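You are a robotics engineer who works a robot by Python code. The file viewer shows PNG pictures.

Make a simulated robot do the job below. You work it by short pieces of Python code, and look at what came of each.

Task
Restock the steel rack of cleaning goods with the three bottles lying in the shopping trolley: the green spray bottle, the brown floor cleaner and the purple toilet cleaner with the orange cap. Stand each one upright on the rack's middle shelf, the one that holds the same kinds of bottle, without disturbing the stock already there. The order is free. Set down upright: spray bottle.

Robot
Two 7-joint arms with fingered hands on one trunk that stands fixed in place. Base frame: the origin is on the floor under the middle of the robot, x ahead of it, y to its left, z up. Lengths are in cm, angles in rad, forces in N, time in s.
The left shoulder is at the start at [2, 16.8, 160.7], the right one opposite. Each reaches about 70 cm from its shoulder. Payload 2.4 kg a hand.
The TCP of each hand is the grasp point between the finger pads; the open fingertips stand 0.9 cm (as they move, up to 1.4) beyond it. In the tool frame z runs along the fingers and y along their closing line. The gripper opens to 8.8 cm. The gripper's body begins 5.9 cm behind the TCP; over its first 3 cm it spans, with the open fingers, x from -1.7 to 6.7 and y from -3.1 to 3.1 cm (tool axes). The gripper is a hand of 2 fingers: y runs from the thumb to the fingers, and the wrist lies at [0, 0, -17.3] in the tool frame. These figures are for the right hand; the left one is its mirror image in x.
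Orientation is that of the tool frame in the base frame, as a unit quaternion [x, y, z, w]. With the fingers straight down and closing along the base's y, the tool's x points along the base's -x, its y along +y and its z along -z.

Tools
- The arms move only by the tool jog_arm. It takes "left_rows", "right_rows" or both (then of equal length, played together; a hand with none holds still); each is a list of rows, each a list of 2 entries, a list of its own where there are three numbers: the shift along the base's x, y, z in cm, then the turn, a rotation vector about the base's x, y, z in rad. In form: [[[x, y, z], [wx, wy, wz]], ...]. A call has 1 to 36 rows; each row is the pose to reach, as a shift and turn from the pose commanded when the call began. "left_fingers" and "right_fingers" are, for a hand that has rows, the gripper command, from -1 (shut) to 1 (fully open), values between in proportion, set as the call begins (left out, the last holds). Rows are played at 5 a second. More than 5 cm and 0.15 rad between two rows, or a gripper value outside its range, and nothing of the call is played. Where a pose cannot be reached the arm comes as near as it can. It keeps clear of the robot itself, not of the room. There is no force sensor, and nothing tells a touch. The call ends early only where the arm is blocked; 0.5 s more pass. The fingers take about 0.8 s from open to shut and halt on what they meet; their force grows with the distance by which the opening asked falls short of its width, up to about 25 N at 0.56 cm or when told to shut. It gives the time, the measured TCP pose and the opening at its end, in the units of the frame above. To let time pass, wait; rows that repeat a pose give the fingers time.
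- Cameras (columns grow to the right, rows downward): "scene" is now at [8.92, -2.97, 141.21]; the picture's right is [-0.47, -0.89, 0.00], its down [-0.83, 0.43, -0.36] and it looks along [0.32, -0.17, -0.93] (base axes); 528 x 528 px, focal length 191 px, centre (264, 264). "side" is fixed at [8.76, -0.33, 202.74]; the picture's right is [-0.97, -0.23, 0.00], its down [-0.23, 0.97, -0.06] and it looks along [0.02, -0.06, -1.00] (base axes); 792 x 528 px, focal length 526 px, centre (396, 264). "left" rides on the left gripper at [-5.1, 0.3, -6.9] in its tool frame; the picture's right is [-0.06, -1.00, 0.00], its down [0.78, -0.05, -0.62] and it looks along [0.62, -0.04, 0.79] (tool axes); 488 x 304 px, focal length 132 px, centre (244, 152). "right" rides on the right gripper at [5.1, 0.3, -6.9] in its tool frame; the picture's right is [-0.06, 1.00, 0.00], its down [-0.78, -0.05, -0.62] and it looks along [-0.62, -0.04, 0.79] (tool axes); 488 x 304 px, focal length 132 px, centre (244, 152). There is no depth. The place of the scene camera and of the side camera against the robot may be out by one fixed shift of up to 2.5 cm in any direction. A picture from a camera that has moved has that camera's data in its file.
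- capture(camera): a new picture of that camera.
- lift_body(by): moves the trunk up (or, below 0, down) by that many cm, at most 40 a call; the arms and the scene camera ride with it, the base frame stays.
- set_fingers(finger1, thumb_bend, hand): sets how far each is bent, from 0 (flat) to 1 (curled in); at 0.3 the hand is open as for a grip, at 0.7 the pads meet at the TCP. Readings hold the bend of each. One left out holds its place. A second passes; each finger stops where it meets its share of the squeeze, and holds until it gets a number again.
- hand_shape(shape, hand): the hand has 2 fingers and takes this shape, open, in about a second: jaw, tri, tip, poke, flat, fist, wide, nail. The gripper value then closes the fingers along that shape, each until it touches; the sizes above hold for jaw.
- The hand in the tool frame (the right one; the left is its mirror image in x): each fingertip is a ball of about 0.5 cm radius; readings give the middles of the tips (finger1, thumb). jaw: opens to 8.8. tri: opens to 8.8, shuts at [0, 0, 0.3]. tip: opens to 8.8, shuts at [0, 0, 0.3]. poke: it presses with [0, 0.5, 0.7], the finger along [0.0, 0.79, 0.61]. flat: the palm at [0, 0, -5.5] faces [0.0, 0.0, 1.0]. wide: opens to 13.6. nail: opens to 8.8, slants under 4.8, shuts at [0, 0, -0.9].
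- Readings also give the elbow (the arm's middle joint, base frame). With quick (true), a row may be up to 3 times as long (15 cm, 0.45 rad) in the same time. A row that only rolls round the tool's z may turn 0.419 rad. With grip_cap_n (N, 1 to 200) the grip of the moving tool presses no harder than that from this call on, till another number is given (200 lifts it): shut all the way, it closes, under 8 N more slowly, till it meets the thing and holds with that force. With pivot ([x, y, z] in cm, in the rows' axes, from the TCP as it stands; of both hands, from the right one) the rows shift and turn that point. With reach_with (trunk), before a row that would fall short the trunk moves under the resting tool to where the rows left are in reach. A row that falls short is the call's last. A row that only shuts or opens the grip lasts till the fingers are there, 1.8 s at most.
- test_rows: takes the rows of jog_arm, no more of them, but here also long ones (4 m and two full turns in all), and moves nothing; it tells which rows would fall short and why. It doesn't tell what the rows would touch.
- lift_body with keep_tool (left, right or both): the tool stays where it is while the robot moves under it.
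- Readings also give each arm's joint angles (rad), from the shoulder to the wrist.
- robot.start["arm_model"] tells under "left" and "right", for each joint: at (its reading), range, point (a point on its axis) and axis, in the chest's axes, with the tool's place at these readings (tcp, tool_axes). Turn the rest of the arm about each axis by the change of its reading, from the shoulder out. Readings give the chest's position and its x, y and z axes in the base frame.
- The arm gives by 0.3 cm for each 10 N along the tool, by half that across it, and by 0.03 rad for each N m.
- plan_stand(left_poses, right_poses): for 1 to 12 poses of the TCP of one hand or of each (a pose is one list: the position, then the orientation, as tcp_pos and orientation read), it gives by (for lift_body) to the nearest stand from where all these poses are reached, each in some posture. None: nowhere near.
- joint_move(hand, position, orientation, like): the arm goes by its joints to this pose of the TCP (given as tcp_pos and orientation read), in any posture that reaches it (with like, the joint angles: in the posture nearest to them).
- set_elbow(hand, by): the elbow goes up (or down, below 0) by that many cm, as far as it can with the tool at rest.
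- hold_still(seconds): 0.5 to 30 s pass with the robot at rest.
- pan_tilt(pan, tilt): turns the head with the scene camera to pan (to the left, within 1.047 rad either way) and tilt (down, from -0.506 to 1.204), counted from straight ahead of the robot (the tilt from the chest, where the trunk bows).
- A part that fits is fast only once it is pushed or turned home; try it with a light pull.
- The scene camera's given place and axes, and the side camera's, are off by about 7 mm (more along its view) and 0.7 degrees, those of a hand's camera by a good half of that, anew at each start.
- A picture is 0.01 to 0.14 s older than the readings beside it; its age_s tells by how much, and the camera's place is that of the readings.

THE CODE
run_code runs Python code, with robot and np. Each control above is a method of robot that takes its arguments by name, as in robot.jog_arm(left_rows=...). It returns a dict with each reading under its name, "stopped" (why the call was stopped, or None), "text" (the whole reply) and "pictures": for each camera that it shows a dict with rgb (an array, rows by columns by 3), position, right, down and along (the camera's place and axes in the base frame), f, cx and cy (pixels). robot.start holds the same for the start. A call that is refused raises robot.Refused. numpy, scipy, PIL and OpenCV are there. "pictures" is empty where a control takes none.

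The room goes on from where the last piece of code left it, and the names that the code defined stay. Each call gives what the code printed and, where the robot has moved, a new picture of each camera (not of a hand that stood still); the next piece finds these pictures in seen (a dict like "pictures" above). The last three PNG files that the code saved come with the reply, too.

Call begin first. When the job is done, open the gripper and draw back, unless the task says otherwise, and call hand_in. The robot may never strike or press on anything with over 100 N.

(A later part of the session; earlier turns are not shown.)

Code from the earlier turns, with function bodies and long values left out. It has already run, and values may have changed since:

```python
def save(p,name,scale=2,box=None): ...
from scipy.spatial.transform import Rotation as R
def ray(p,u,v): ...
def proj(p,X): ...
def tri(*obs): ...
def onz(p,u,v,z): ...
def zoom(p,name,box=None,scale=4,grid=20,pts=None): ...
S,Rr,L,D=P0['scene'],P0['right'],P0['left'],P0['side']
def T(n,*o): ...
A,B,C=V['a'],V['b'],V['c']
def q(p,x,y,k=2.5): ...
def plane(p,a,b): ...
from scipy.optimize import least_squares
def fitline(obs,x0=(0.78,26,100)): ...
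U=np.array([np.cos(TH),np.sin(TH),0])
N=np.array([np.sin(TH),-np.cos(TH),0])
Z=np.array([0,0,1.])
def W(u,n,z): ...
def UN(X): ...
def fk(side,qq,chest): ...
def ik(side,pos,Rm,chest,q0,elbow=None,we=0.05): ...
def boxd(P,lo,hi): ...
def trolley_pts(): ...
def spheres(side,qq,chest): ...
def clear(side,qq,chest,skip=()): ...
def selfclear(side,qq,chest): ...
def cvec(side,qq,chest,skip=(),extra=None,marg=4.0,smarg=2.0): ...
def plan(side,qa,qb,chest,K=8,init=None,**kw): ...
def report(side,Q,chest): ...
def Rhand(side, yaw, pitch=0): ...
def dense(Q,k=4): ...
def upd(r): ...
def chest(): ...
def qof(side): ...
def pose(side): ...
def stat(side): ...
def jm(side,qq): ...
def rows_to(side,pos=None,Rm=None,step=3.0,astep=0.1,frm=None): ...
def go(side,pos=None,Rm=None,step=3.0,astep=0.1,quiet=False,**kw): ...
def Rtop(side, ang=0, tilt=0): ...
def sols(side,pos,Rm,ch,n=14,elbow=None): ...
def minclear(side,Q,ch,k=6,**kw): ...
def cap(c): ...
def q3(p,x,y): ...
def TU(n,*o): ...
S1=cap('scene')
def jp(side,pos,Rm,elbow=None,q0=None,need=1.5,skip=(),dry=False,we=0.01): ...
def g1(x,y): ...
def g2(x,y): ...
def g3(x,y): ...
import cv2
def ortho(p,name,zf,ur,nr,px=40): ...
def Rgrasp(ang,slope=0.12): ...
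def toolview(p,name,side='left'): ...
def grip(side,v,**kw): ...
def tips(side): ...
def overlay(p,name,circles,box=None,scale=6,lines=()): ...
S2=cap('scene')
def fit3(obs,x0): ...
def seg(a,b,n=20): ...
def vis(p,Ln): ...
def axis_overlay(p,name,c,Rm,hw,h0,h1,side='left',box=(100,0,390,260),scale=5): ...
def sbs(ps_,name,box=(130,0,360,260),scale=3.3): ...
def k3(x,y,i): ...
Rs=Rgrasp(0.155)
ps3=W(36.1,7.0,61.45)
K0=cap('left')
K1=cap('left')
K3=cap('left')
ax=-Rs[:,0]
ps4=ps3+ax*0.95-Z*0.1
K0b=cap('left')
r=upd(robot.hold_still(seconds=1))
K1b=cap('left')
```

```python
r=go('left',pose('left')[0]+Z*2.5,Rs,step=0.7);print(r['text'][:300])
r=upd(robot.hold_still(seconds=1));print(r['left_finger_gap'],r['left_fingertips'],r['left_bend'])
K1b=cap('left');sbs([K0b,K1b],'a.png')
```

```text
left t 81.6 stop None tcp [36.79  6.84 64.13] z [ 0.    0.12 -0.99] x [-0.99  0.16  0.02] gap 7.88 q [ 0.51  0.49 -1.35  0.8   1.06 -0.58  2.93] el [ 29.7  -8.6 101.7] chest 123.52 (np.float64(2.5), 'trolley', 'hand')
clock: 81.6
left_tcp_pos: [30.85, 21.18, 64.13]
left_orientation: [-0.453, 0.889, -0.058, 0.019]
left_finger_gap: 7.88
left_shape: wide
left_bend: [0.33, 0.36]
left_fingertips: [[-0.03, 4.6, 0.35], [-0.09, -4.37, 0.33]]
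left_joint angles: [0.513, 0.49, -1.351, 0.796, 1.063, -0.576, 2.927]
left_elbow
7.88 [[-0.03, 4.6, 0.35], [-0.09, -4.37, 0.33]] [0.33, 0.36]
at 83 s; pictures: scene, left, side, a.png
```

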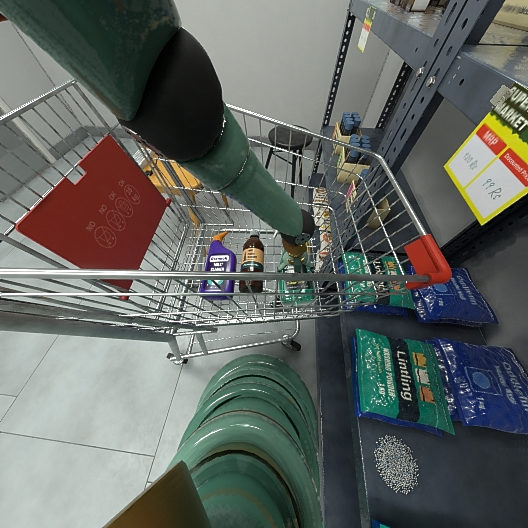

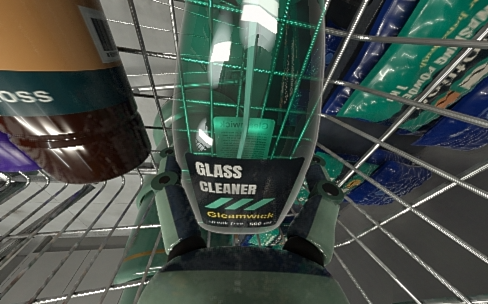

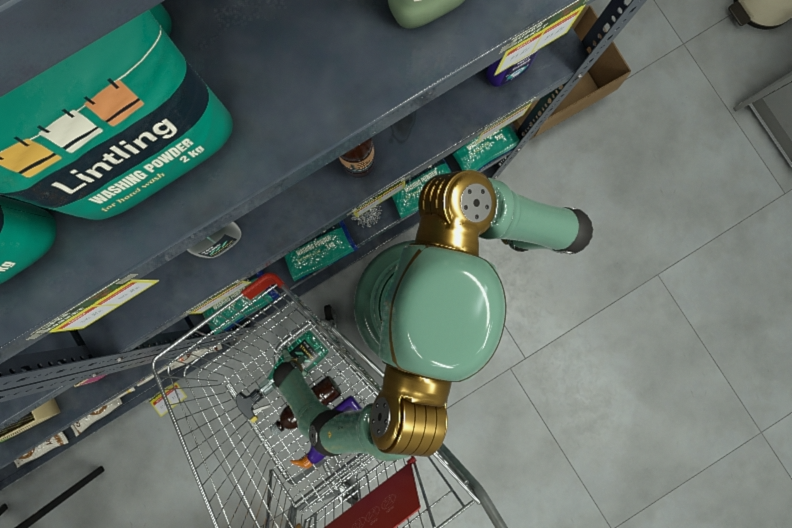

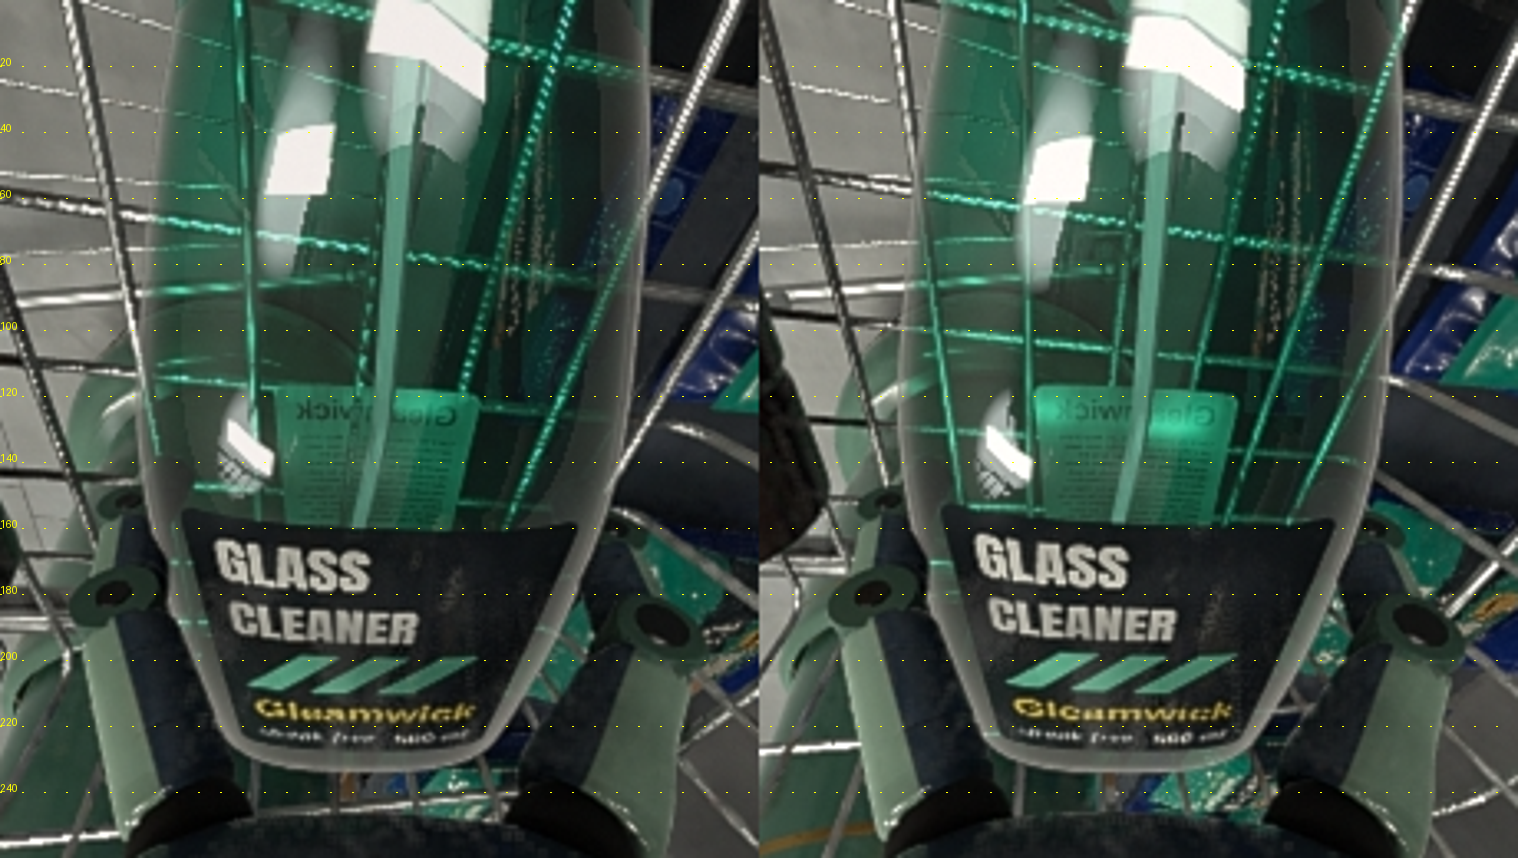

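```python
def gos(side,pos=None,Rm=None,n=10,quiet=False,**kw):
    p0,R0=pose(side)
    d=np.zeros(3) if pos is None else np.array(pos)-p0
    w=np.zeros(3) if Rm is None else R.from_matrix(Rm@R0.T).as_rotvec()
    t=np.arange(1,n+1)/n;a=t*t*(3-2*t)
    rows=[[[float(x) for x in d*s_],[float(x) for x in w*s_]] for s_ in a]
    r=upd(robot.jog_arm(**{side+'_rows':rows},**kw))
    if not quiet or r['stopped']: stat(side)
    return r
gos('left',W(37.5,5,72),Rs,n=10)
r=upd(robot.lift_body(by=12));stat('left');stat('right')
K2=cap('left');sbs([K1b,K2],'a.png')
def simpath(side,poses,ch,q0,n=6,pr=True):
    Q=[np.array(q0)];P=[fk(side,q0,ch)[:2]]+poses
    for (p0,R0),(p1,R1) in zip(P[:-1],P[1:]):
        w=R.from_matrix(R1@R0.T).as_rotvec()
        for a in np.arange(1,4*n+1)/(4*n):
            qq,e=ik(side,p0+(p1-p0)*a,R.from_rotvec(w*a).as_matrix()@R0,ch,Q[-1])
            if e>0.3: print('unreach',e)
            Q.append(qq)
    if pr: report(side,Q[::4],ch)
    return np.array(Q)
Q=simpath('left',[(W(42,0,104),Rtop('left',0.1,0.3)),(W(44,14,110),Rhand('left',0.1)),(W(44,35,109),Rhand('left',0.1))],chest(),qof('left'))
```

```text
left t 84.8 stop None tcp [37.57  4.9  71.88] z [ 0.    0.12 -0.99] x [-0.99  0.16  0.02] gap 7.88 q [ 0.24  0.72 -0.82  1.39  0.76 -0.97  3.  ] el [ 29.5 -16.9 102.7] chest 123.51 (np.float64(7.3), 'trolley', 'hand')
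left t 86.8 stop None tcp [37.53  4.91 83.79] z [ 0.    0.12 -0.99] x [-0.99  0.16  0.02] gap 7.87 q [ 0.02  0.36 -0.19  1.35  0.45 -1.21  2.59] el [ 21.8 -15.  110.1] chest 135.6 (np.float64(11.4), 'trolley', 'hand')
right t 86.8 stop None tcp [-24.05  13.15  80.84] z [ 0.12  0.57 -0.81] x [0.16 0.8  0.58] gap 7.02 q [-1.04  0.1   0.02  1.3   0.9   0.4   1.31] el [-27.6  -0.3 119.9] chest 135.6 (np.float64(5.5), 'upper', 'upper')
[ 0.02  0.36 -0.19  1.35  0.45 -1.21  2.59] tcp [38.  5. 84.] el [ 22. -15. 110.] wr [ 37.   3. 102.] z [ 0.   0.1 -1. ] 11.4 ('trolley', 'hand') [7.2, 0.4]
[-0.03  0.41 -0.17  1.53  0.41 -1.32  2.64] tcp [38.  4. 88.] el [ 22. -16. 111.] wr [ 37.   3. 105.] z [ 0.1  0.1 -1. ] 13.2 ('trolley', 'hand') [7.7, 0.9]
[-0.06  0.46 -0.15  1.68  0.39 -1.43  2.68] tcp [39.  4. 91.] el [ 22. -18. 111.] wr [ 37.   2. 108.] z [ 0.1  0.1 -1. ] 15.1 ('tagsM', 'hand') [8.2, 1.4]
[-0.08  0.5  -0.13  1.82  0.38 -1.53  2.71] tcp [40.  3. 94.] el [ 23. -19. 112.] wr [ 37.   2. 111.] z [ 0.2  0.  -1. ] 16.0 ('tagsM', 'hand') [8.7, 1.8]
[-0.09  0.55 -0.1   1.93  0.38 -1.63  2.73] tcp [41.  2. 97.] el [ 24. -20. 112.] wr [ 37.   1. 114.] z [ 0.2  0.  -1. ] 16.9 ('tagsM', 'hand') [9.2, 2.3]
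[-0.08  0.6  -0.07  2.03  0.39 -1.72  2.74] tcp [ 41.   1. 101.] el [ 25. -20. 113.] wr [ 37.   1. 118.] z [ 0.2 -0.  -1. ] 17.8 ('tagsM', 'hand') [9.7, 2.8]
[-0.07  0.65 -0.04  2.12  0.4  -1.82  2.74] tcp [ 42.   0. 104.] el [ 26. -21. 114.] wr [ 37.   1. 121.] z [ 0.3 -0.  -1. ] 18.9 ('tagL', 'fore') [10.2, 3.2]
[-0.18  0.68 -0.02  2.22  0.35 -1.52  2.63] tcp [ 42.   2. 105.] el [ 24. -23. 115.] wr [ 35.  -1. 120.] z [ 0.4  0.2 -0.9] 17.5 ('tagsM', 'hand') [10.5, 3.5]
[-0.29  0.71  0.    2.24  0.32 -1.17  2.51] tcp [ 43.   5. 106.] el [ 23. -25. 115.] wr [ 34.  -3. 119.] z [ 0.5  0.4 -0.7] 16.4 ('tagsM', 'hand') [10.7, 3.8]
[-0.36  0.76 -0.    2.19  0.33 -0.77  2.37] tcp [ 43.   7. 107.] el [ 23. -27. 116.] wr [ 34.  -4. 117.] z [ 0.5  0.6 -0.6] 15.6 ('tagsM', 'hand') [11.1, 4.2]
[-0.35  0.86 -0.09  2.07  0.37 -0.35  2.25] tcp [ 43.   9. 108.] el [ 25. -27. 118.] wr [ 36.  -5. 115.] z [ 0.4  0.8 -0.4] 14.8 ('mid', 'hand') [11.8, 4.9]
[-0.19  0.99 -0.31  1.88  0.36  0.07  2.19] tcp [ 44.  12. 109.] el [ 29. -26. 120.] wr [ 38.  -5. 112.] z [ 0.3  0.9 -0.2] 14.1 ('mid', 'hand') [12.6, 5.6]
[ 0.08  1.01 -0.58  1.64  0.2   0.46  2.25] tcp [ 44.  14. 110.] el [ 31. -23. 120.] wr [ 42.  -3. 110.] z [0.1 1.  0. ] 13.4 ('mid', 'hand') [12.8, 5.5]
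[ 0.22  0.92 -0.67  1.59  0.16  0.4   2.27] tcp [ 44.  17. 110.] el [ 32. -21. 119.] wr [ 42.   0. 110.] z [0.1 1.  0. ] 10.9 ('mid', 'hand') [12.3, 5.0]
[ 0.34  0.84 -0.74  1.52  0.12  0.36  2.29] tcp [ 44.  21. 110.] el [ 32. -18. 118.] wr [ 42.   4. 110.] z [0.1 1.  0. ] 9.0 ('mid', 'hand') [11.8, 4.4]
[ 0.44  0.74 -0.81  1.43  0.09  0.33  2.31] tcp [ 44.  24. 110.] el [ 33. -15. 117.] wr [ 42.   7. 110.] z [0.1 1.  0. ] 6.2 ('sprayF', 'hand') [11.2, 3.7]
[ 0.54  0.64 -0.86  1.31  0.07  0.32  2.32] tcp [ 44.  28. 109.] el [ 33. -11. 117.] wr [ 42.  11. 109.] z [0.1 1.  0. ] 3.0 ('sprayF', 'hand') [10.6, 2.9]
[ 0.63  0.53 -0.91  1.16  0.05  0.33  2.32] tcp [ 44.  31. 109.] el [ 33.  -8. 117.] wr [ 42.  14. 109.] z [0.1 1.  0. ] 1.1 ('sprayF', 'hand') [9.8, 2.1]
[ 0.72  0.4  -0.94  0.98  0.03  0.37  2.33] tcp [ 44.  35. 109.] el [ 32.  -4. 117.] wr [ 42.  18. 109.] z [0.1 1.  0. ] 1.1 ('sprayF', 'hand') [9.0, 1.1]
at 87 s; pictures: scene, right, left, side, a.png
```

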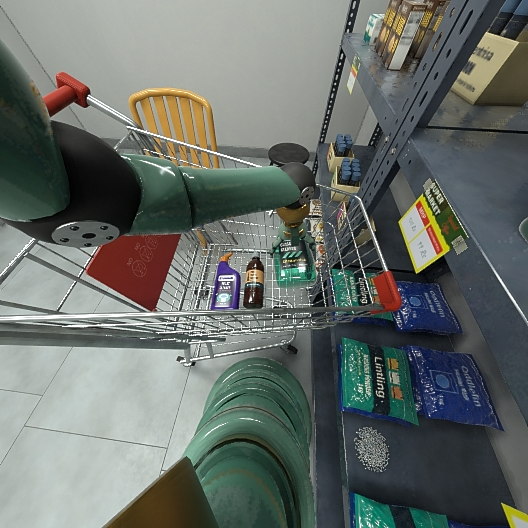

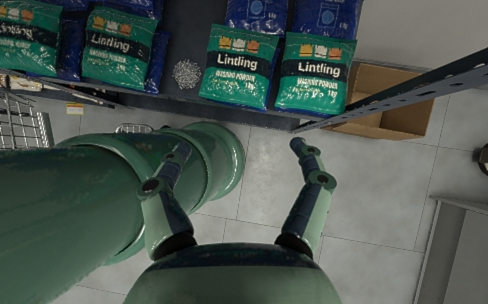

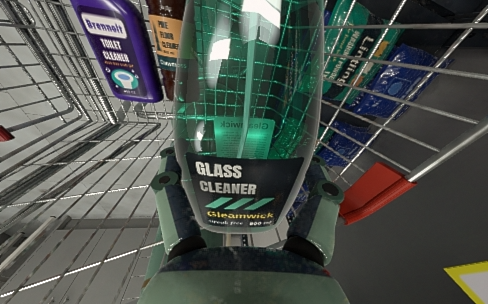

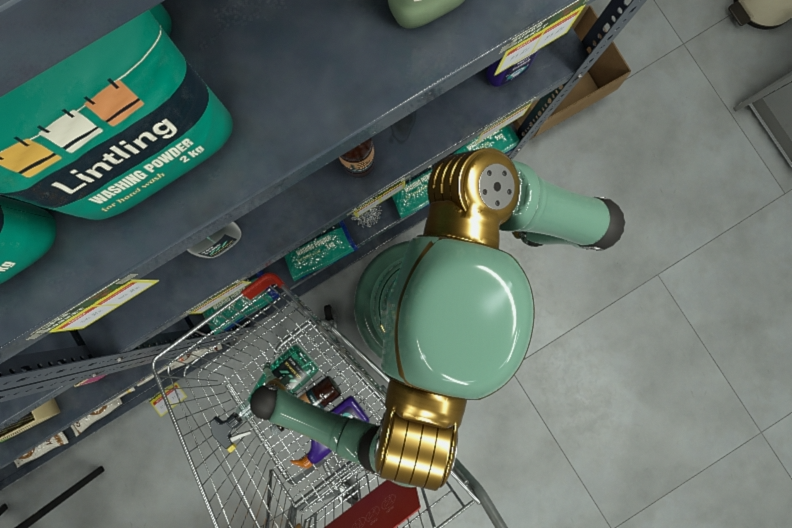

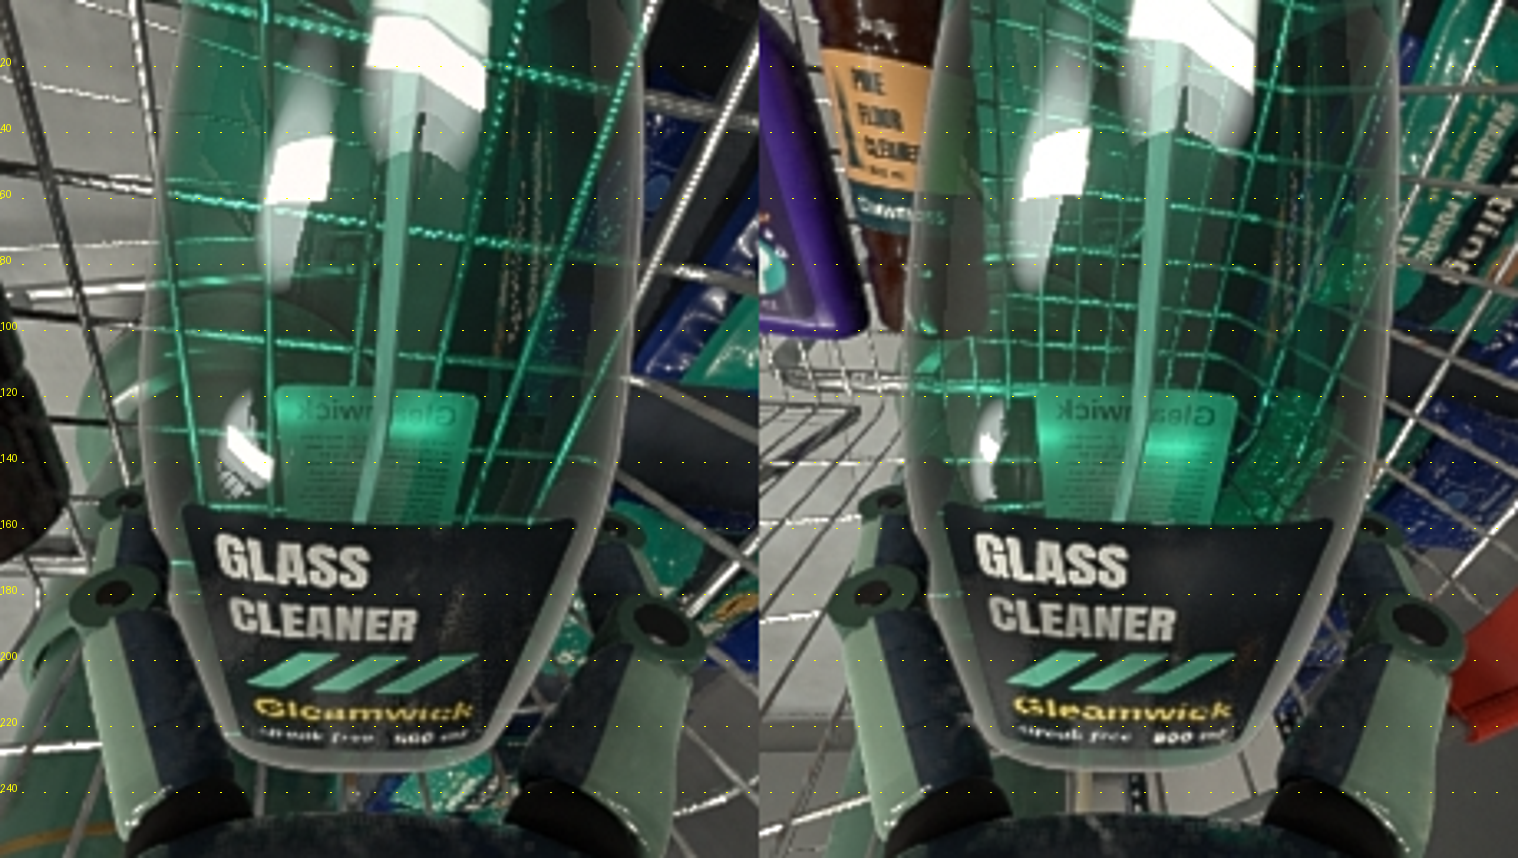

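```python
from scipy.spatial.transform import Slerp
def rmix(Ra,Rb,a): return R.from_rotvec(R.from_matrix(Rb@Ra.T).as_rotvec()*a).as_matrix()@Ra
Ra=Rtop('left',0.1,0.3);Rb=Rhand('left',0.1)
gos('left',W(42,0,99),Ra,n=14)
print(robot.test_rows(left_rows=rows_to('left',W(44,12,108),Rb,step=3,astep=0.1))['text'])
gos('left',W(43,6,103),rmix(Ra,Rb,0.5),n=18)
K3=cap('left');sbs([K1b,K3],'a.png')
```

```text
left t 89.9 stop None tcp [42.04 -0.04 99.12] z [ 0.29 -0.03 -0.96] x [-0.95  0.09 -0.3 ] gap 7.86 q [-0.11  0.54 -0.04  2.01  0.27 -1.68  2.67] el [ 23.3 -20.2 112.3] chest 135.62 (np.float64(16.8), 'trolley', 'upper')
every row is in reach
left fingertips at the last pose, as now bent (base frame): [[42.8, 25.7, 108.0], [37.1, 19.0, 107.9]]
left t 93.8 stop None tcp [ 42.86   5.93 102.98] z [ 0.53  0.63 -0.57] x [-0.59 -0.21 -0.78] gap 7.85 q [-0.41  0.7  -0.02  2.09  0.27 -0.64  2.33] el [ 21.8 -26.6 115.5] chest 135.49 (np.float64(14.7), 'tagsM', 'hand')
at 94 s; pictures: scene, left, side, a.png
```

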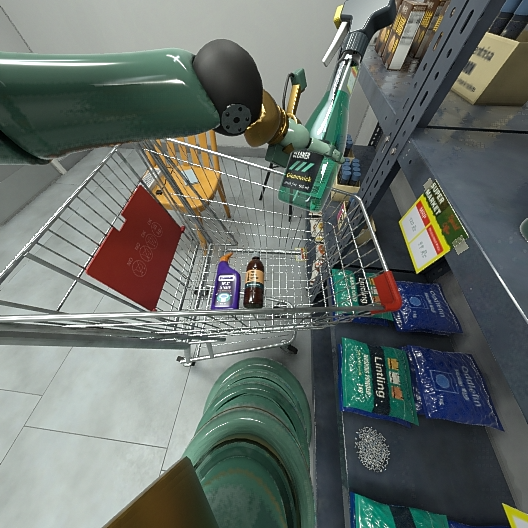

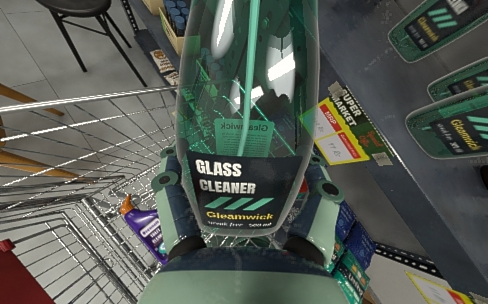

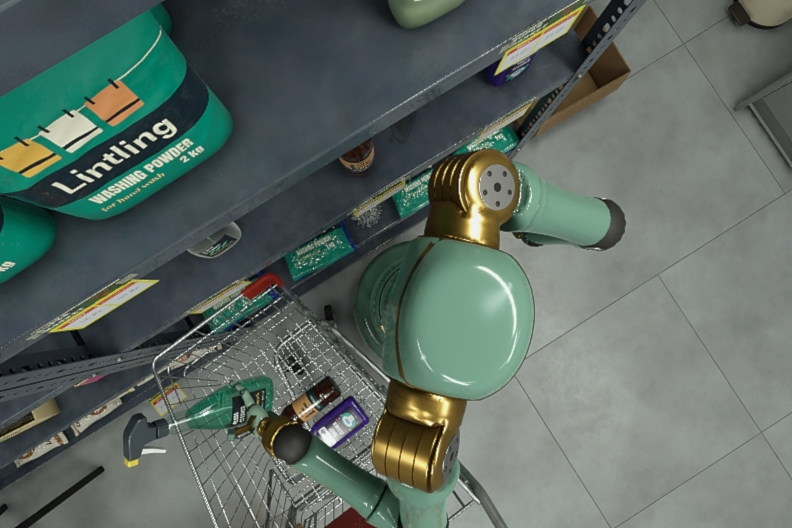

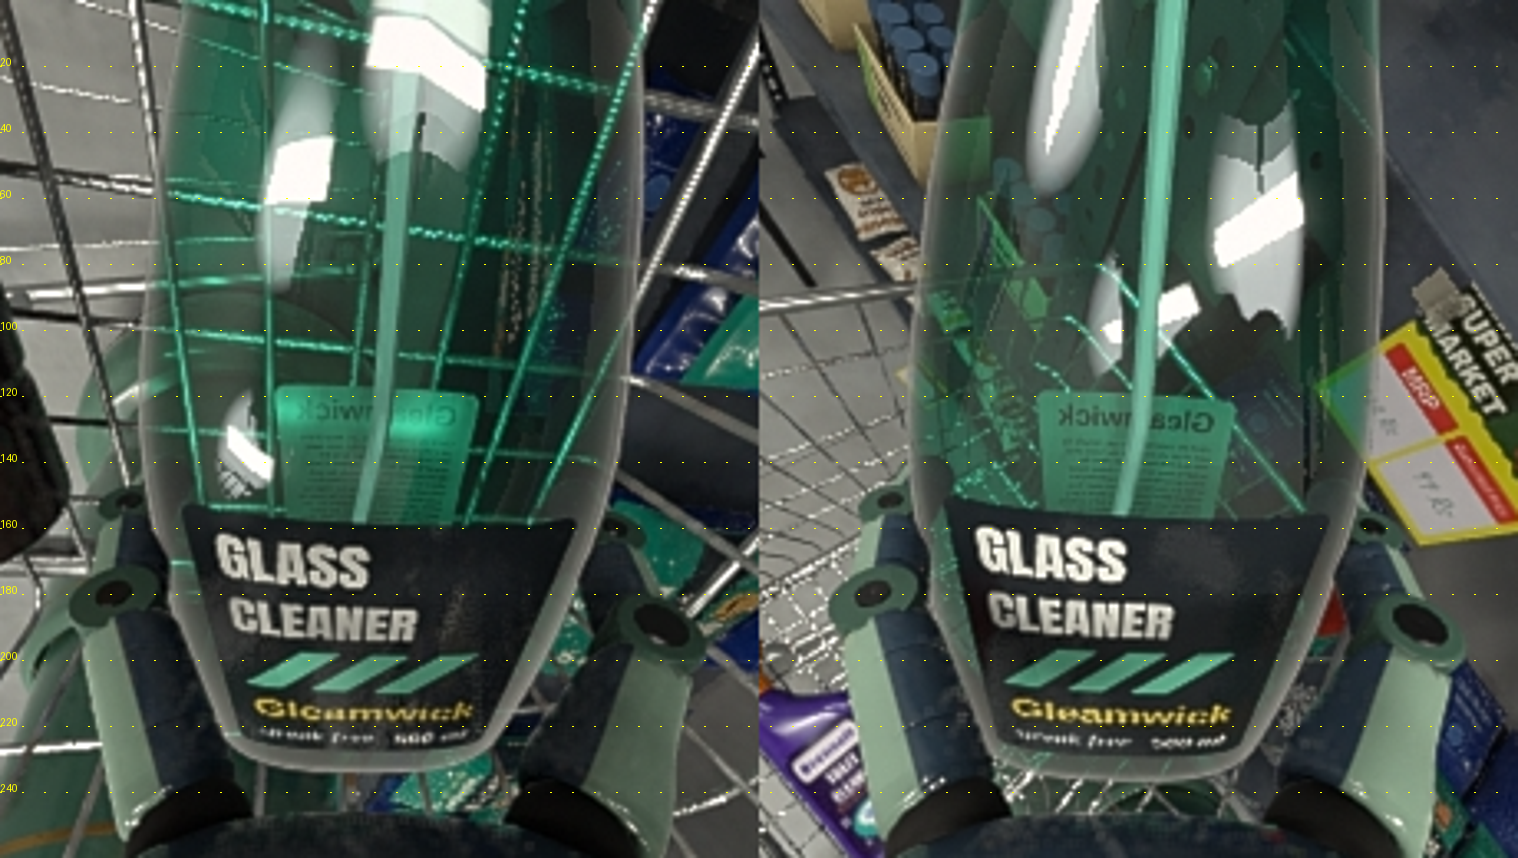

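```python
CT={}
def camtool(side):
    p=cap(side);t,Rm=pose(side)
    return dict(position=Rm.T@(p['position']-t),right=Rm.T@p['right'],down=Rm.T@p['down'],along=Rm.T@p['along'],f=p['f'],cx=p['cx'],cy=p['cy'])
CT['left']=camtool('left')
def gray(p): return cv2.cvtColor(np.asarray(p['rgb']).astype('uint8'),cv2.COLOR_RGB2GRAY)
def slip(pa,pb,box,zs,side='left',piv=(0,0,0.3)):
    ga,gb=gray(pa),gray(pb);m=np.zeros_like(ga);m[box[1]:box[3],box[0]:box[2]]=255
    a=cv2.goodFeaturesToTrack(ga,80,0.05,3,mask=m)
    b,st,er=cv2.calcOpticalFlowPyrLK(ga,gb,a,None,winSize=(13,13),maxLevel=2)
    a=a[st[:,0]==1,0]+0.5;b=b[st[:,0]==1,0]+0.5;c=CT[side]
    X=np.array([onz(c,u,v,zs) for u,v in a]);piv=np.array(piv)
    def f(x):
        Y=(X-piv)@R.from_rotvec(x[:3]).as_matrix().T+piv+x[3:]
        return np.concatenate([(np.array([proj(c,y) for y in Y])-b).ravel(),x[3:]*2])
    r=least_squares(f,np.zeros(6),loss='soft_l1',f_scale=0.5)
    print('rot deg (tool x,y,z)',np.degrees(r.x[:3]),'shift',r.x[3:],'n',len(a),'res',np.median(np.abs(r.fun)).round(2));return r.x
LB=(194,160,280,226)
slip(K0b,K1b,LB,-2.6);slip(K0b,K2,LB,-2.6);slip(K0b,K3,LB,-2.6)
upd(robot.hold_still(seconds=2));K4=cap('left');slip(K0b,K4,LB,-2.6)
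```

```text
rot deg (tool x,y,z) [-0.01  0.8   0.04] shift [0.02 0.01 0.06] n 80 res 0.06
rot deg (tool x,y,z) [-0.32  0.59  0.15] shift [0.   0.03 0.08] n 80 res 0.1
rot deg (tool x,y,z) [0.62 3.19 0.16] shift [0.15 0.01 0.15] n 80 res 0.11
rot deg (tool x,y,z) [0.69 3.02 0.14] shift [0.14 0.01 0.15] n 80 res 0.11
at 96 s; pictures: scene, side
```

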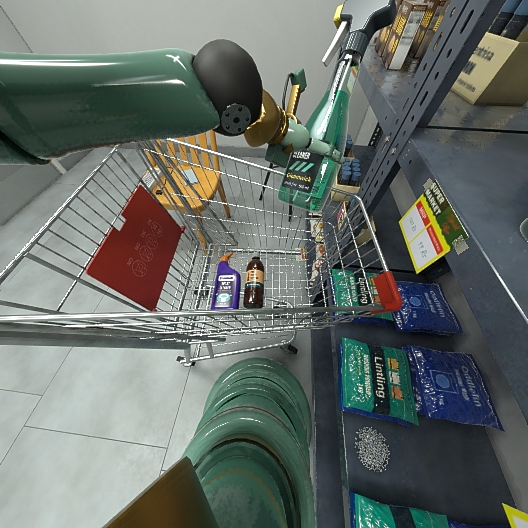

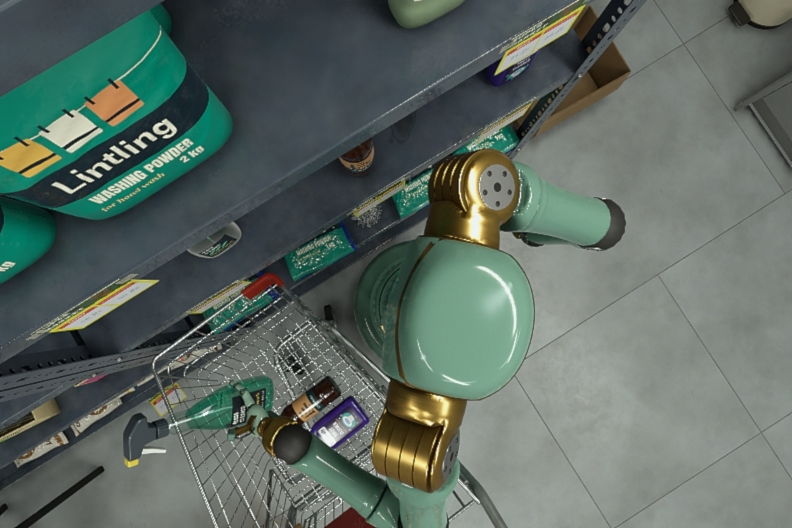

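```python
gos('left',W(43.5,8,105),rmix(Ra,Rb,0.75),n=14)
x=slip(K0b,cap('left'),LB,-2.6)
if abs(np.degrees(x[1]))<9:
    gos('left',W(44,11,107),Rb,n=14)
    K5=cap('left');x=slip(K0b,K5,LB,-2.6)
    sbs([K0b,K5],'a.png')
```

```text
left t 99.5 stop None tcp [ 43.43   8.2  104.98] z [ 0.38  0.88 -0.28] x [-0.29 -0.17 -0.94] gap 7.85 q [-0.36  0.92 -0.18  1.89  0.34  0.01  2.19] el [ 25.7 -27.8 118.6] chest 135.49 (np.float64(14.8), 'tagsM', 'hand')
rot deg (tool x,y,z) [0.63 3.88 0.24] shift [0.17 0.01 0.15] n 80 res 0.15
left t 102.6 stop None tcp [ 44.25  11.06 107.03] z [ 0.1   0.99 -0.  ] x [-0. -0. -1.] gap 7.87 q [-0.02  0.99 -0.51  1.57  0.18  0.58  2.22] el [ 30.4 -24.5 119.4] chest 135.6 (np.float64(14.4), 'mid', 'hand')
rot deg (tool x,y,z) [0.76 4.78 0.35] shift [0.24 0.   0.16] n 80 res 0.15
at 103 s; pictures: scene, left, side, a.png
```

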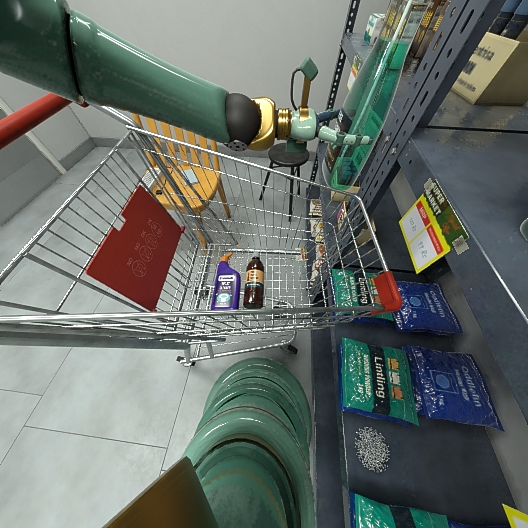

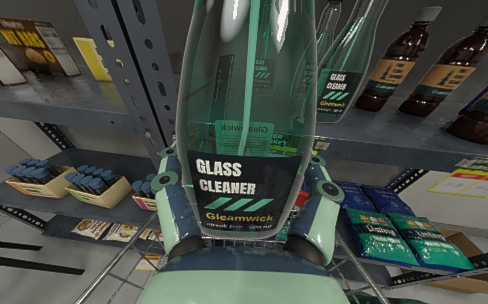

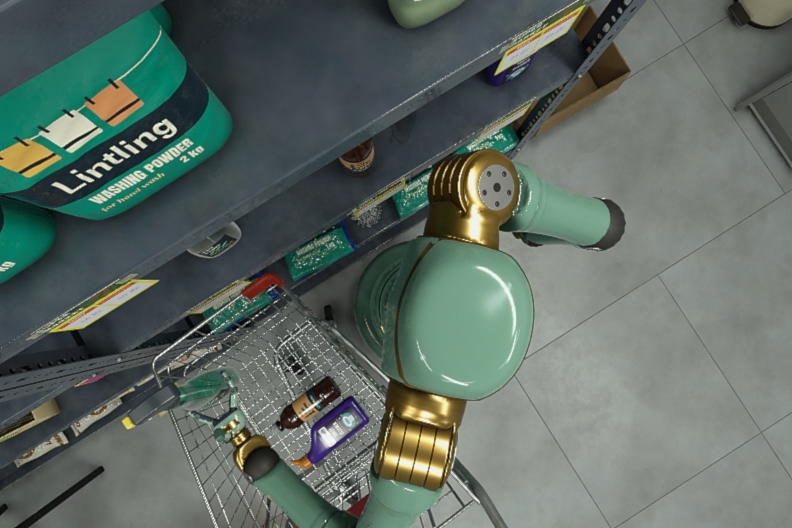

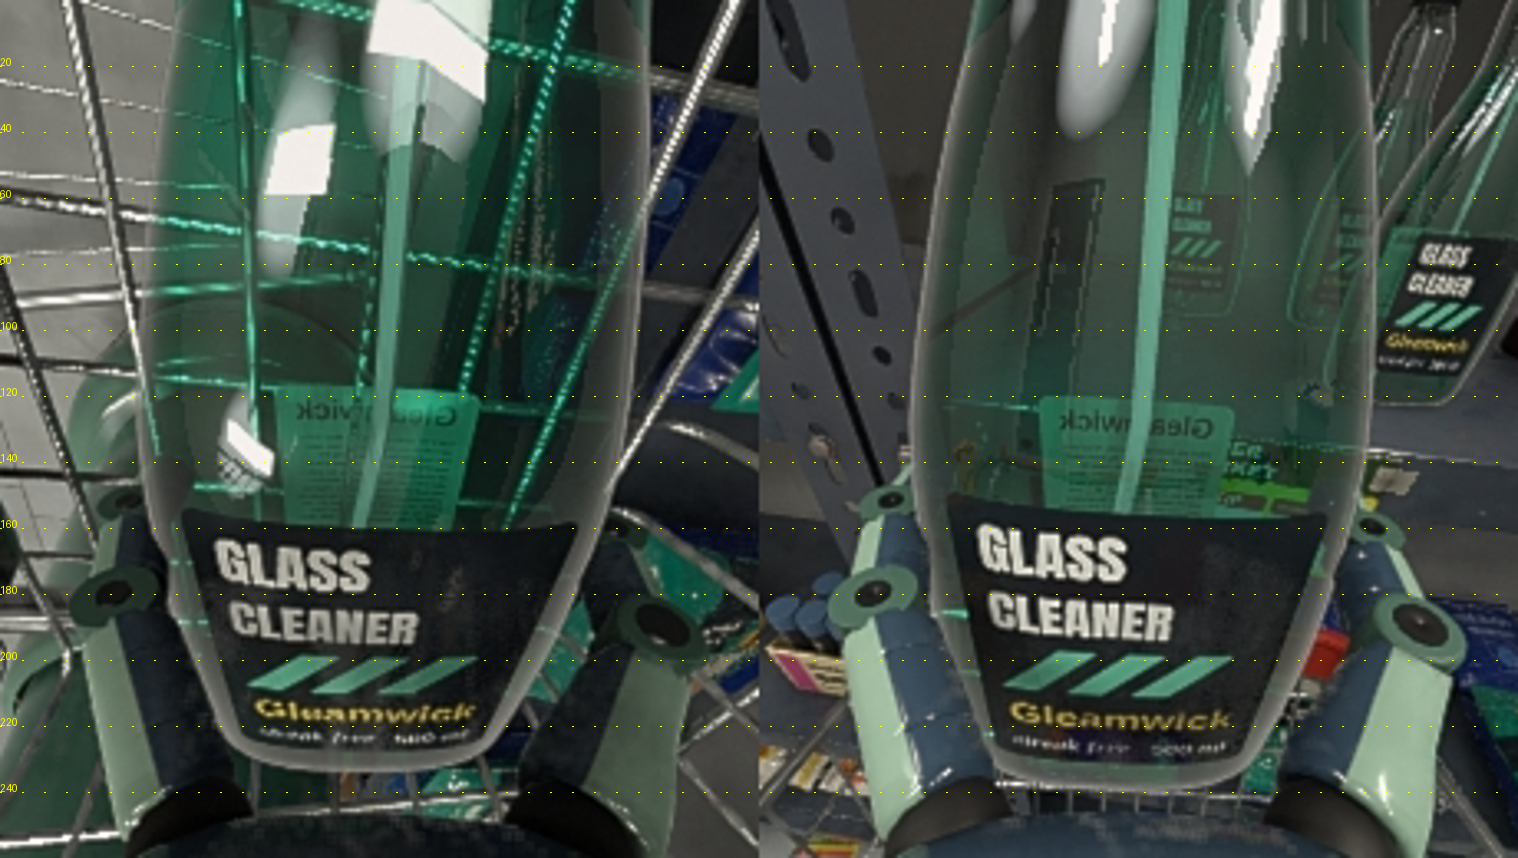

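```python
def look(pan,tilt):
    r=upd(robot.pan_tilt(pan=pan,tilt=tilt));return r['pictures'].get('scene') or cap('scene')
S3=look(0.45,0.3)
t,Rm=pose('left')
vl=[[t+N*dn+Z*z for z in(-8,20)] for dn in(0,)]
overlay(S3,'a.png',[(x,0.5) for x in tips('left')],(150,140,500,440),4.4,lines=vl+[seg((20,26.6,100),(60,26.6,100)),seg((20,26.6,134.2),(60,26.6,134.2))])
D3=cap('side');overlay(D3,'b.png',[(x,0.5) for x in tips('left')],(0,240,320,500),4.8,lines=vl)
```

```text
at 104 s; pictures: scene, side, a.png, b.png
```

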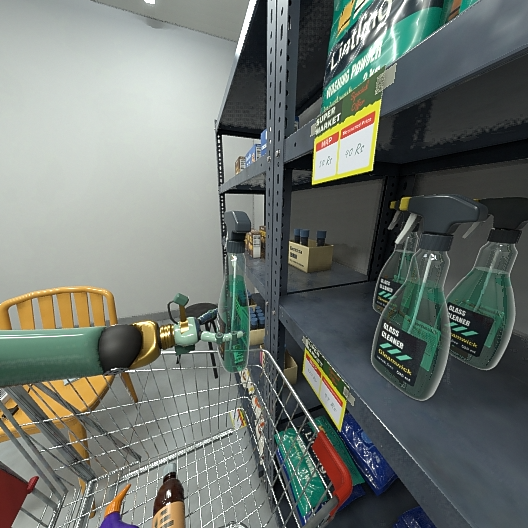

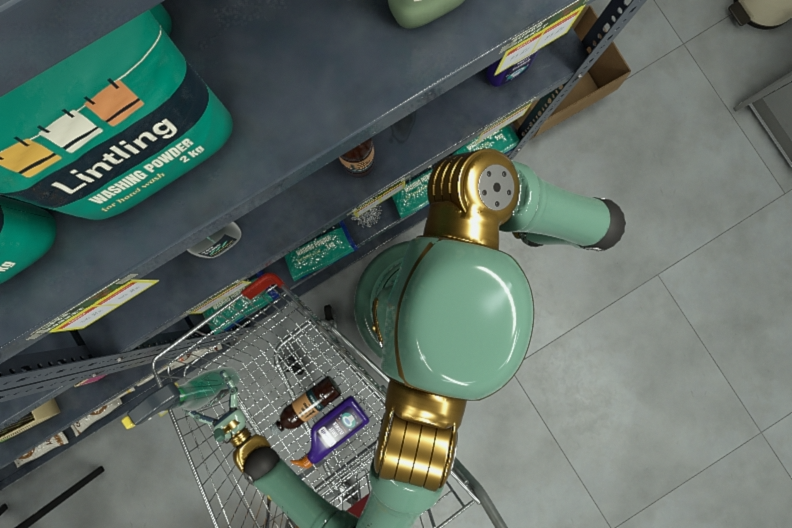

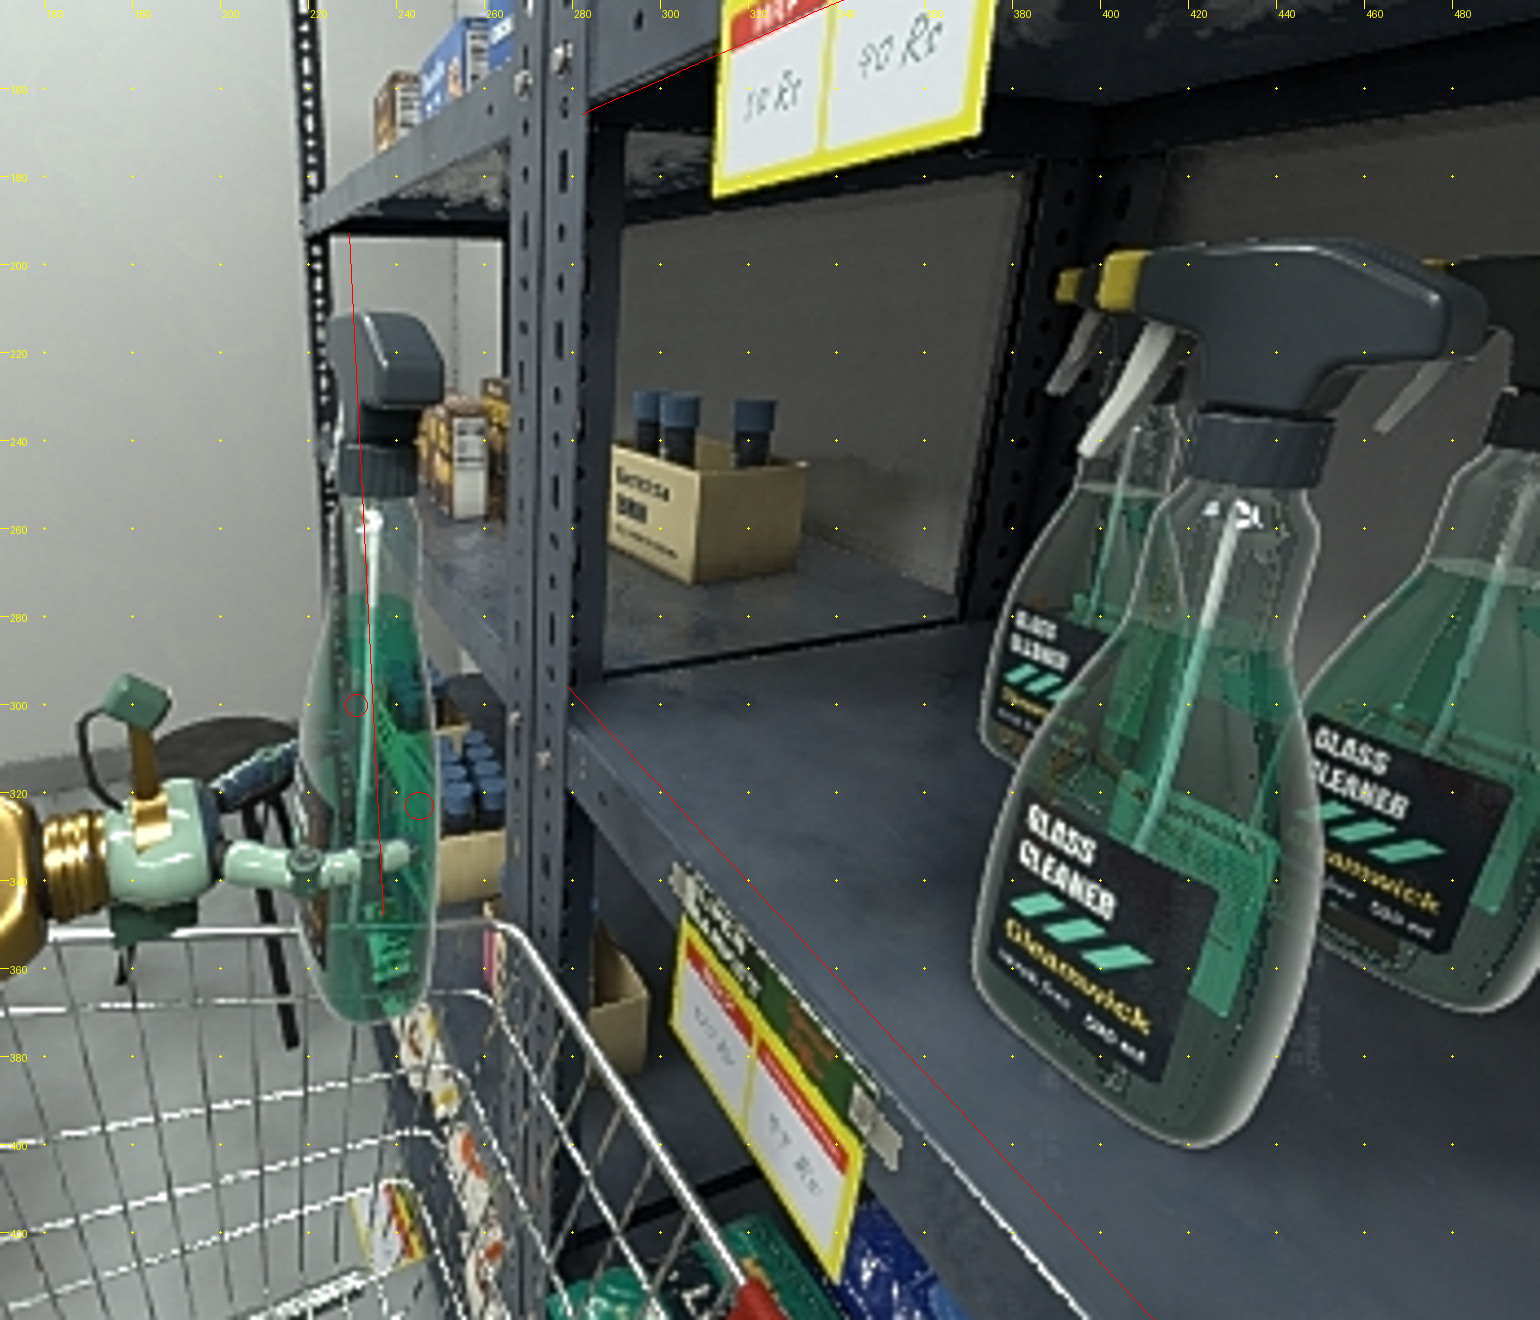

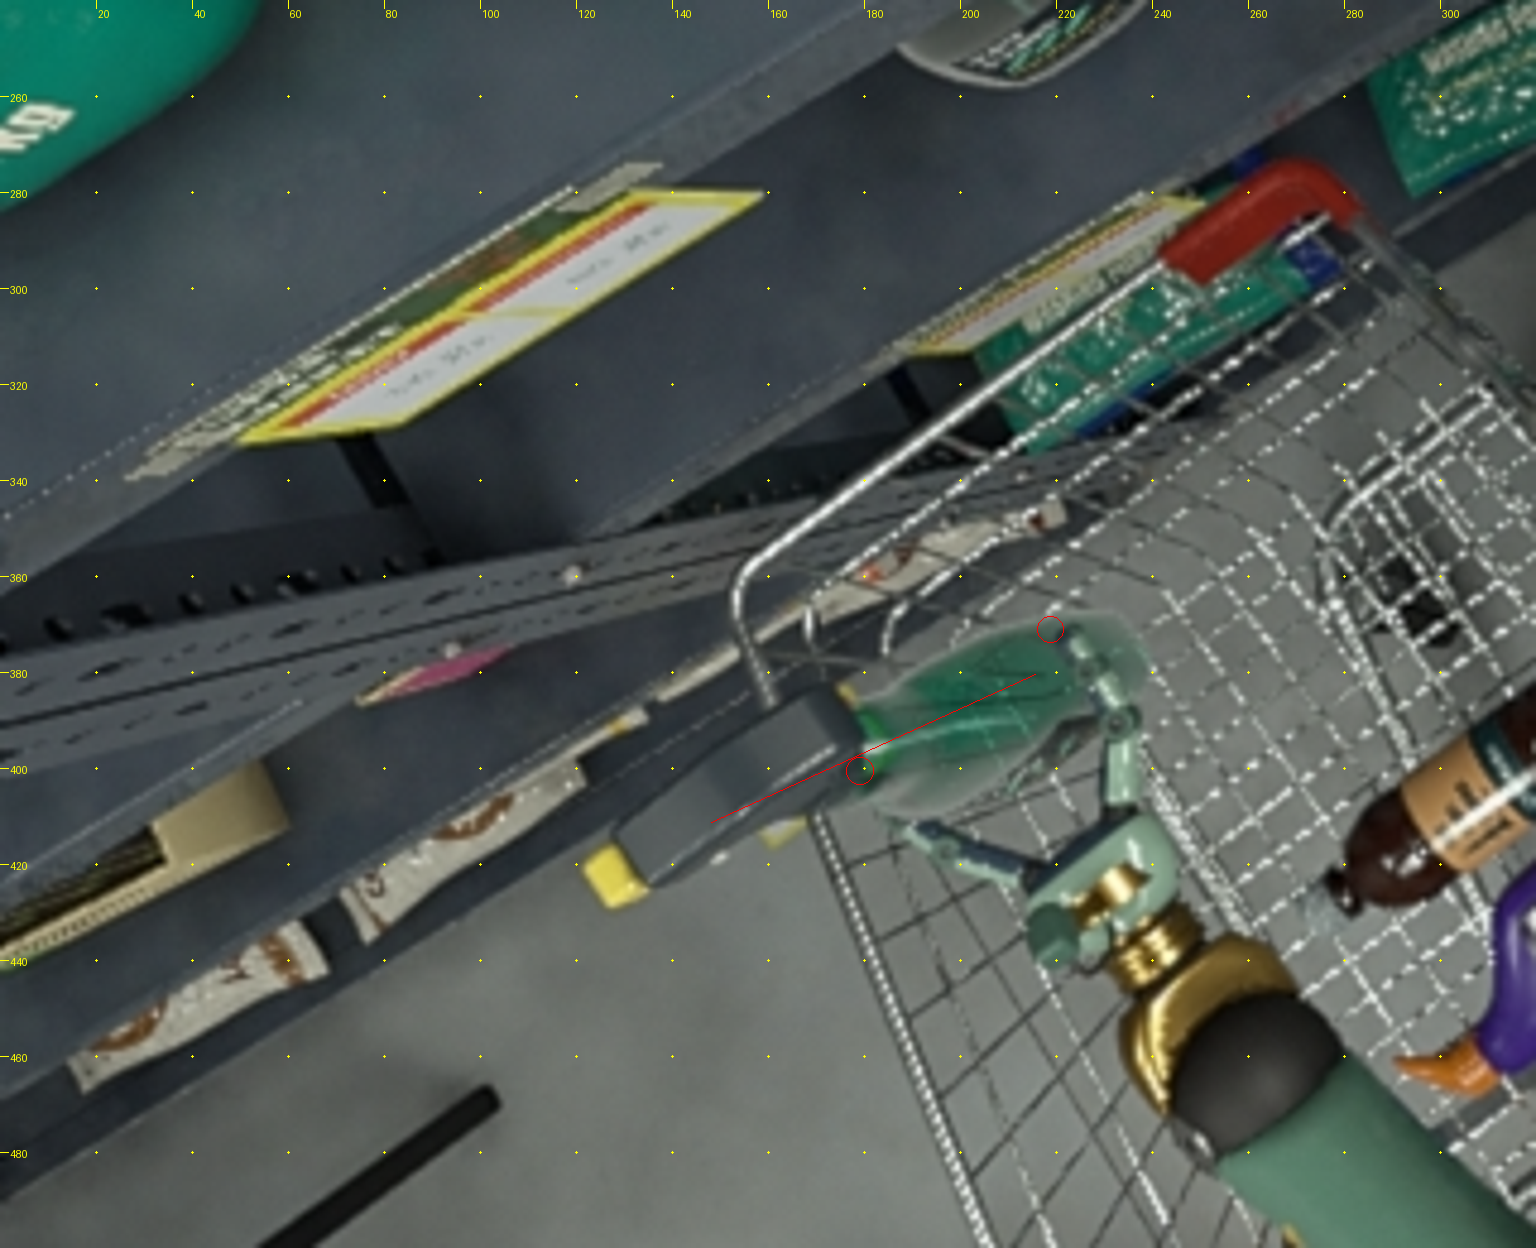

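```python
tS2=[W(36.76,-0.65,75.4),W(38.64,10.37,76.63)];tS3=tips('left')
def adj(p,x):
    M=np.array([p['right'],p['down'],p['along']]).T;M2=M@R.from_rotvec(x[3:6]).as_matrix()
    d=dict(p);d['position']=p['position']+x[:3]+M@x[6:9];d['right'],d['down'],d['along']=M2.T;return d
pts_obs=[(S2,tS2[0],(266.7,257)),(S2,tS2[1],(316.5,251.5)),(S3,tS3[1],(240.5,333.7)),
 (S1,W(52.7+.3,-15.12,58.5),(574/2.5,606/2.5)),(S1,W(54.13+.3,-0.59,60.86),(678/2.5,598/2.5)),(S1,W(33.69+.3,-14.01,60.67),(547/2.5,720/2.5)),
 (S,W(-13.57,35.9,100.2),(914/2.5,620/2.5)),(B,W(-13.57,35.9,100.2),(767/2.5,732/2.5)),(S,W(-26.16,26.66,90.1),(391.5,310))]
line_obs=[(S3,(150+1085/4.4,140+1316/4.4)),(S3,(150+925/4.4,140+1140/4.4)),(S3,(150+575/4.4,140+733/4.4)),(S,(264,258)),(S,(400,294)),(S,(110,210)),(B,(0,912/2.5)),(B,(440,788/2.5))]
def f(x):
    r=[(proj(adj(p,x),X)-uv)/1.5 for p,X,uv in pts_obs];l=[]
    for p,uv in line_obs:
        o,d=ray(adj(p,x),*uv);m=np.cross(d,U);m/=np.linalg.norm(m);l.append(m@(W(0,26.7,100.1)-o)/0.3)
    return np.concatenate(r+[l,x[:3]/1.5,x[3:6]/0.01,x[6:9]/0.6])
rs=least_squares(f,np.zeros(9),loss='soft_l1');XS=rs.x;print(XS,np.degrees(XS[3:6]),rs.fun)
def SC(p): return adj(p,XS)
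def onplane(p,u,v,nrm,d0):
    o,d=ray(p,u,v);return o+d*(d0-o@nrm)/(d@nrm)
c3=SC(S3)
print('tag',UN(onplane(c3,312,184.5,N,26.5)),UN(onplane(c3,372.5,170,N,26.5)))
print('lip',UN(onplane(c3,283,165,N,26.7)))
print('top',UN(onplane(c3,235,210.5,U,44.3)),'base near edge',UN(onplane(c3,233.5,372.5,U,44.3-3.3)))
print('stock top',UN(onplane(c3,441,194,N,35)),'nozzle',UN(onplane(c3,400,204,N,34.5)),'base',UN(onz(c3,421,400,100.1)),UN(onz(c3,375,366,100.1)))
print('back stock',UN(onz(c3,377,312,100.1)))
```

```text
[ 0.35  0.08  0.97  0.    0.   -0.01  0.37 -0.23  0.74] [ 0.23  0.28 -0.32] [-0.13 -0.45 -0.28 -0.19  0.06 -0.13  0.23  0.13  0.2  -0.14 -0.02  0.58  0.61  0.79  0.1   0.72 -0.35 -1.   -0.33  0.29  0.46  1.46 -1.25 -0.92
  0.25  0.46  0.24  0.05  0.64  0.4   0.49 -0.55  0.62 -0.38  1.24]
tag [ 45.91  26.5  129.92] [ 33.48  26.5  130.36]
lip [ 58.83  26.7  135.21]
top [ 44.3   12.48 125.6 ] base near edge [41.   10.58 98.78]
stock top [ 30.84  35.   127.84] nozzle [ 35.31  34.5  126.71] base [ 26.47  34.68 100.1 ] [ 33.19  33.64 100.1 ]
back stock [ 46.35  49.17 100.1 ]
at 104 s; pictures: none, as the robot has not moved
```

```python
Rp=Rhand('left',0.03,-0.075)
gos('left',W(43.6,19,109.6),Rp,n=14)
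K6=cap('left');x=slip(K0b,K6,LB,-2.6)
S4=cap('scene');c4=SC(S4);t,Rm=pose('left')
overlay(c4,'a.png',[(x,0.5) for x in tips('left')],(200,150,450,420),5,lines=[[t+Rm[:,2]*0.5+Z*z for z in(-8,20)],seg((20,26.7,100.1),(60,26.7,100.1))])
print('top',UN(onplane(c4,0,0,U,44.3)))
```

```text
left t 108.0 stop None tcp [ 43.44  18.96 109.53] z [0.02 1.   0.07] x [ 0.01  0.07 -1.  ] gap 7.83 q [ 0.28  0.86 -0.69  1.51  0.09  0.53  2.31] el [ 32.1 -18.9 117.8] chest 135.6 (np.float64(10.4), 'postL', 'hand')
rot deg (tool x,y,z) [0.76 5.31 0.5 ] shift [0.28 0.01 0.16] n 80 res 0.18
top [ 44.3   -7.79 143.59]
at 108 s; pictures: scene, left, side, a.png
```

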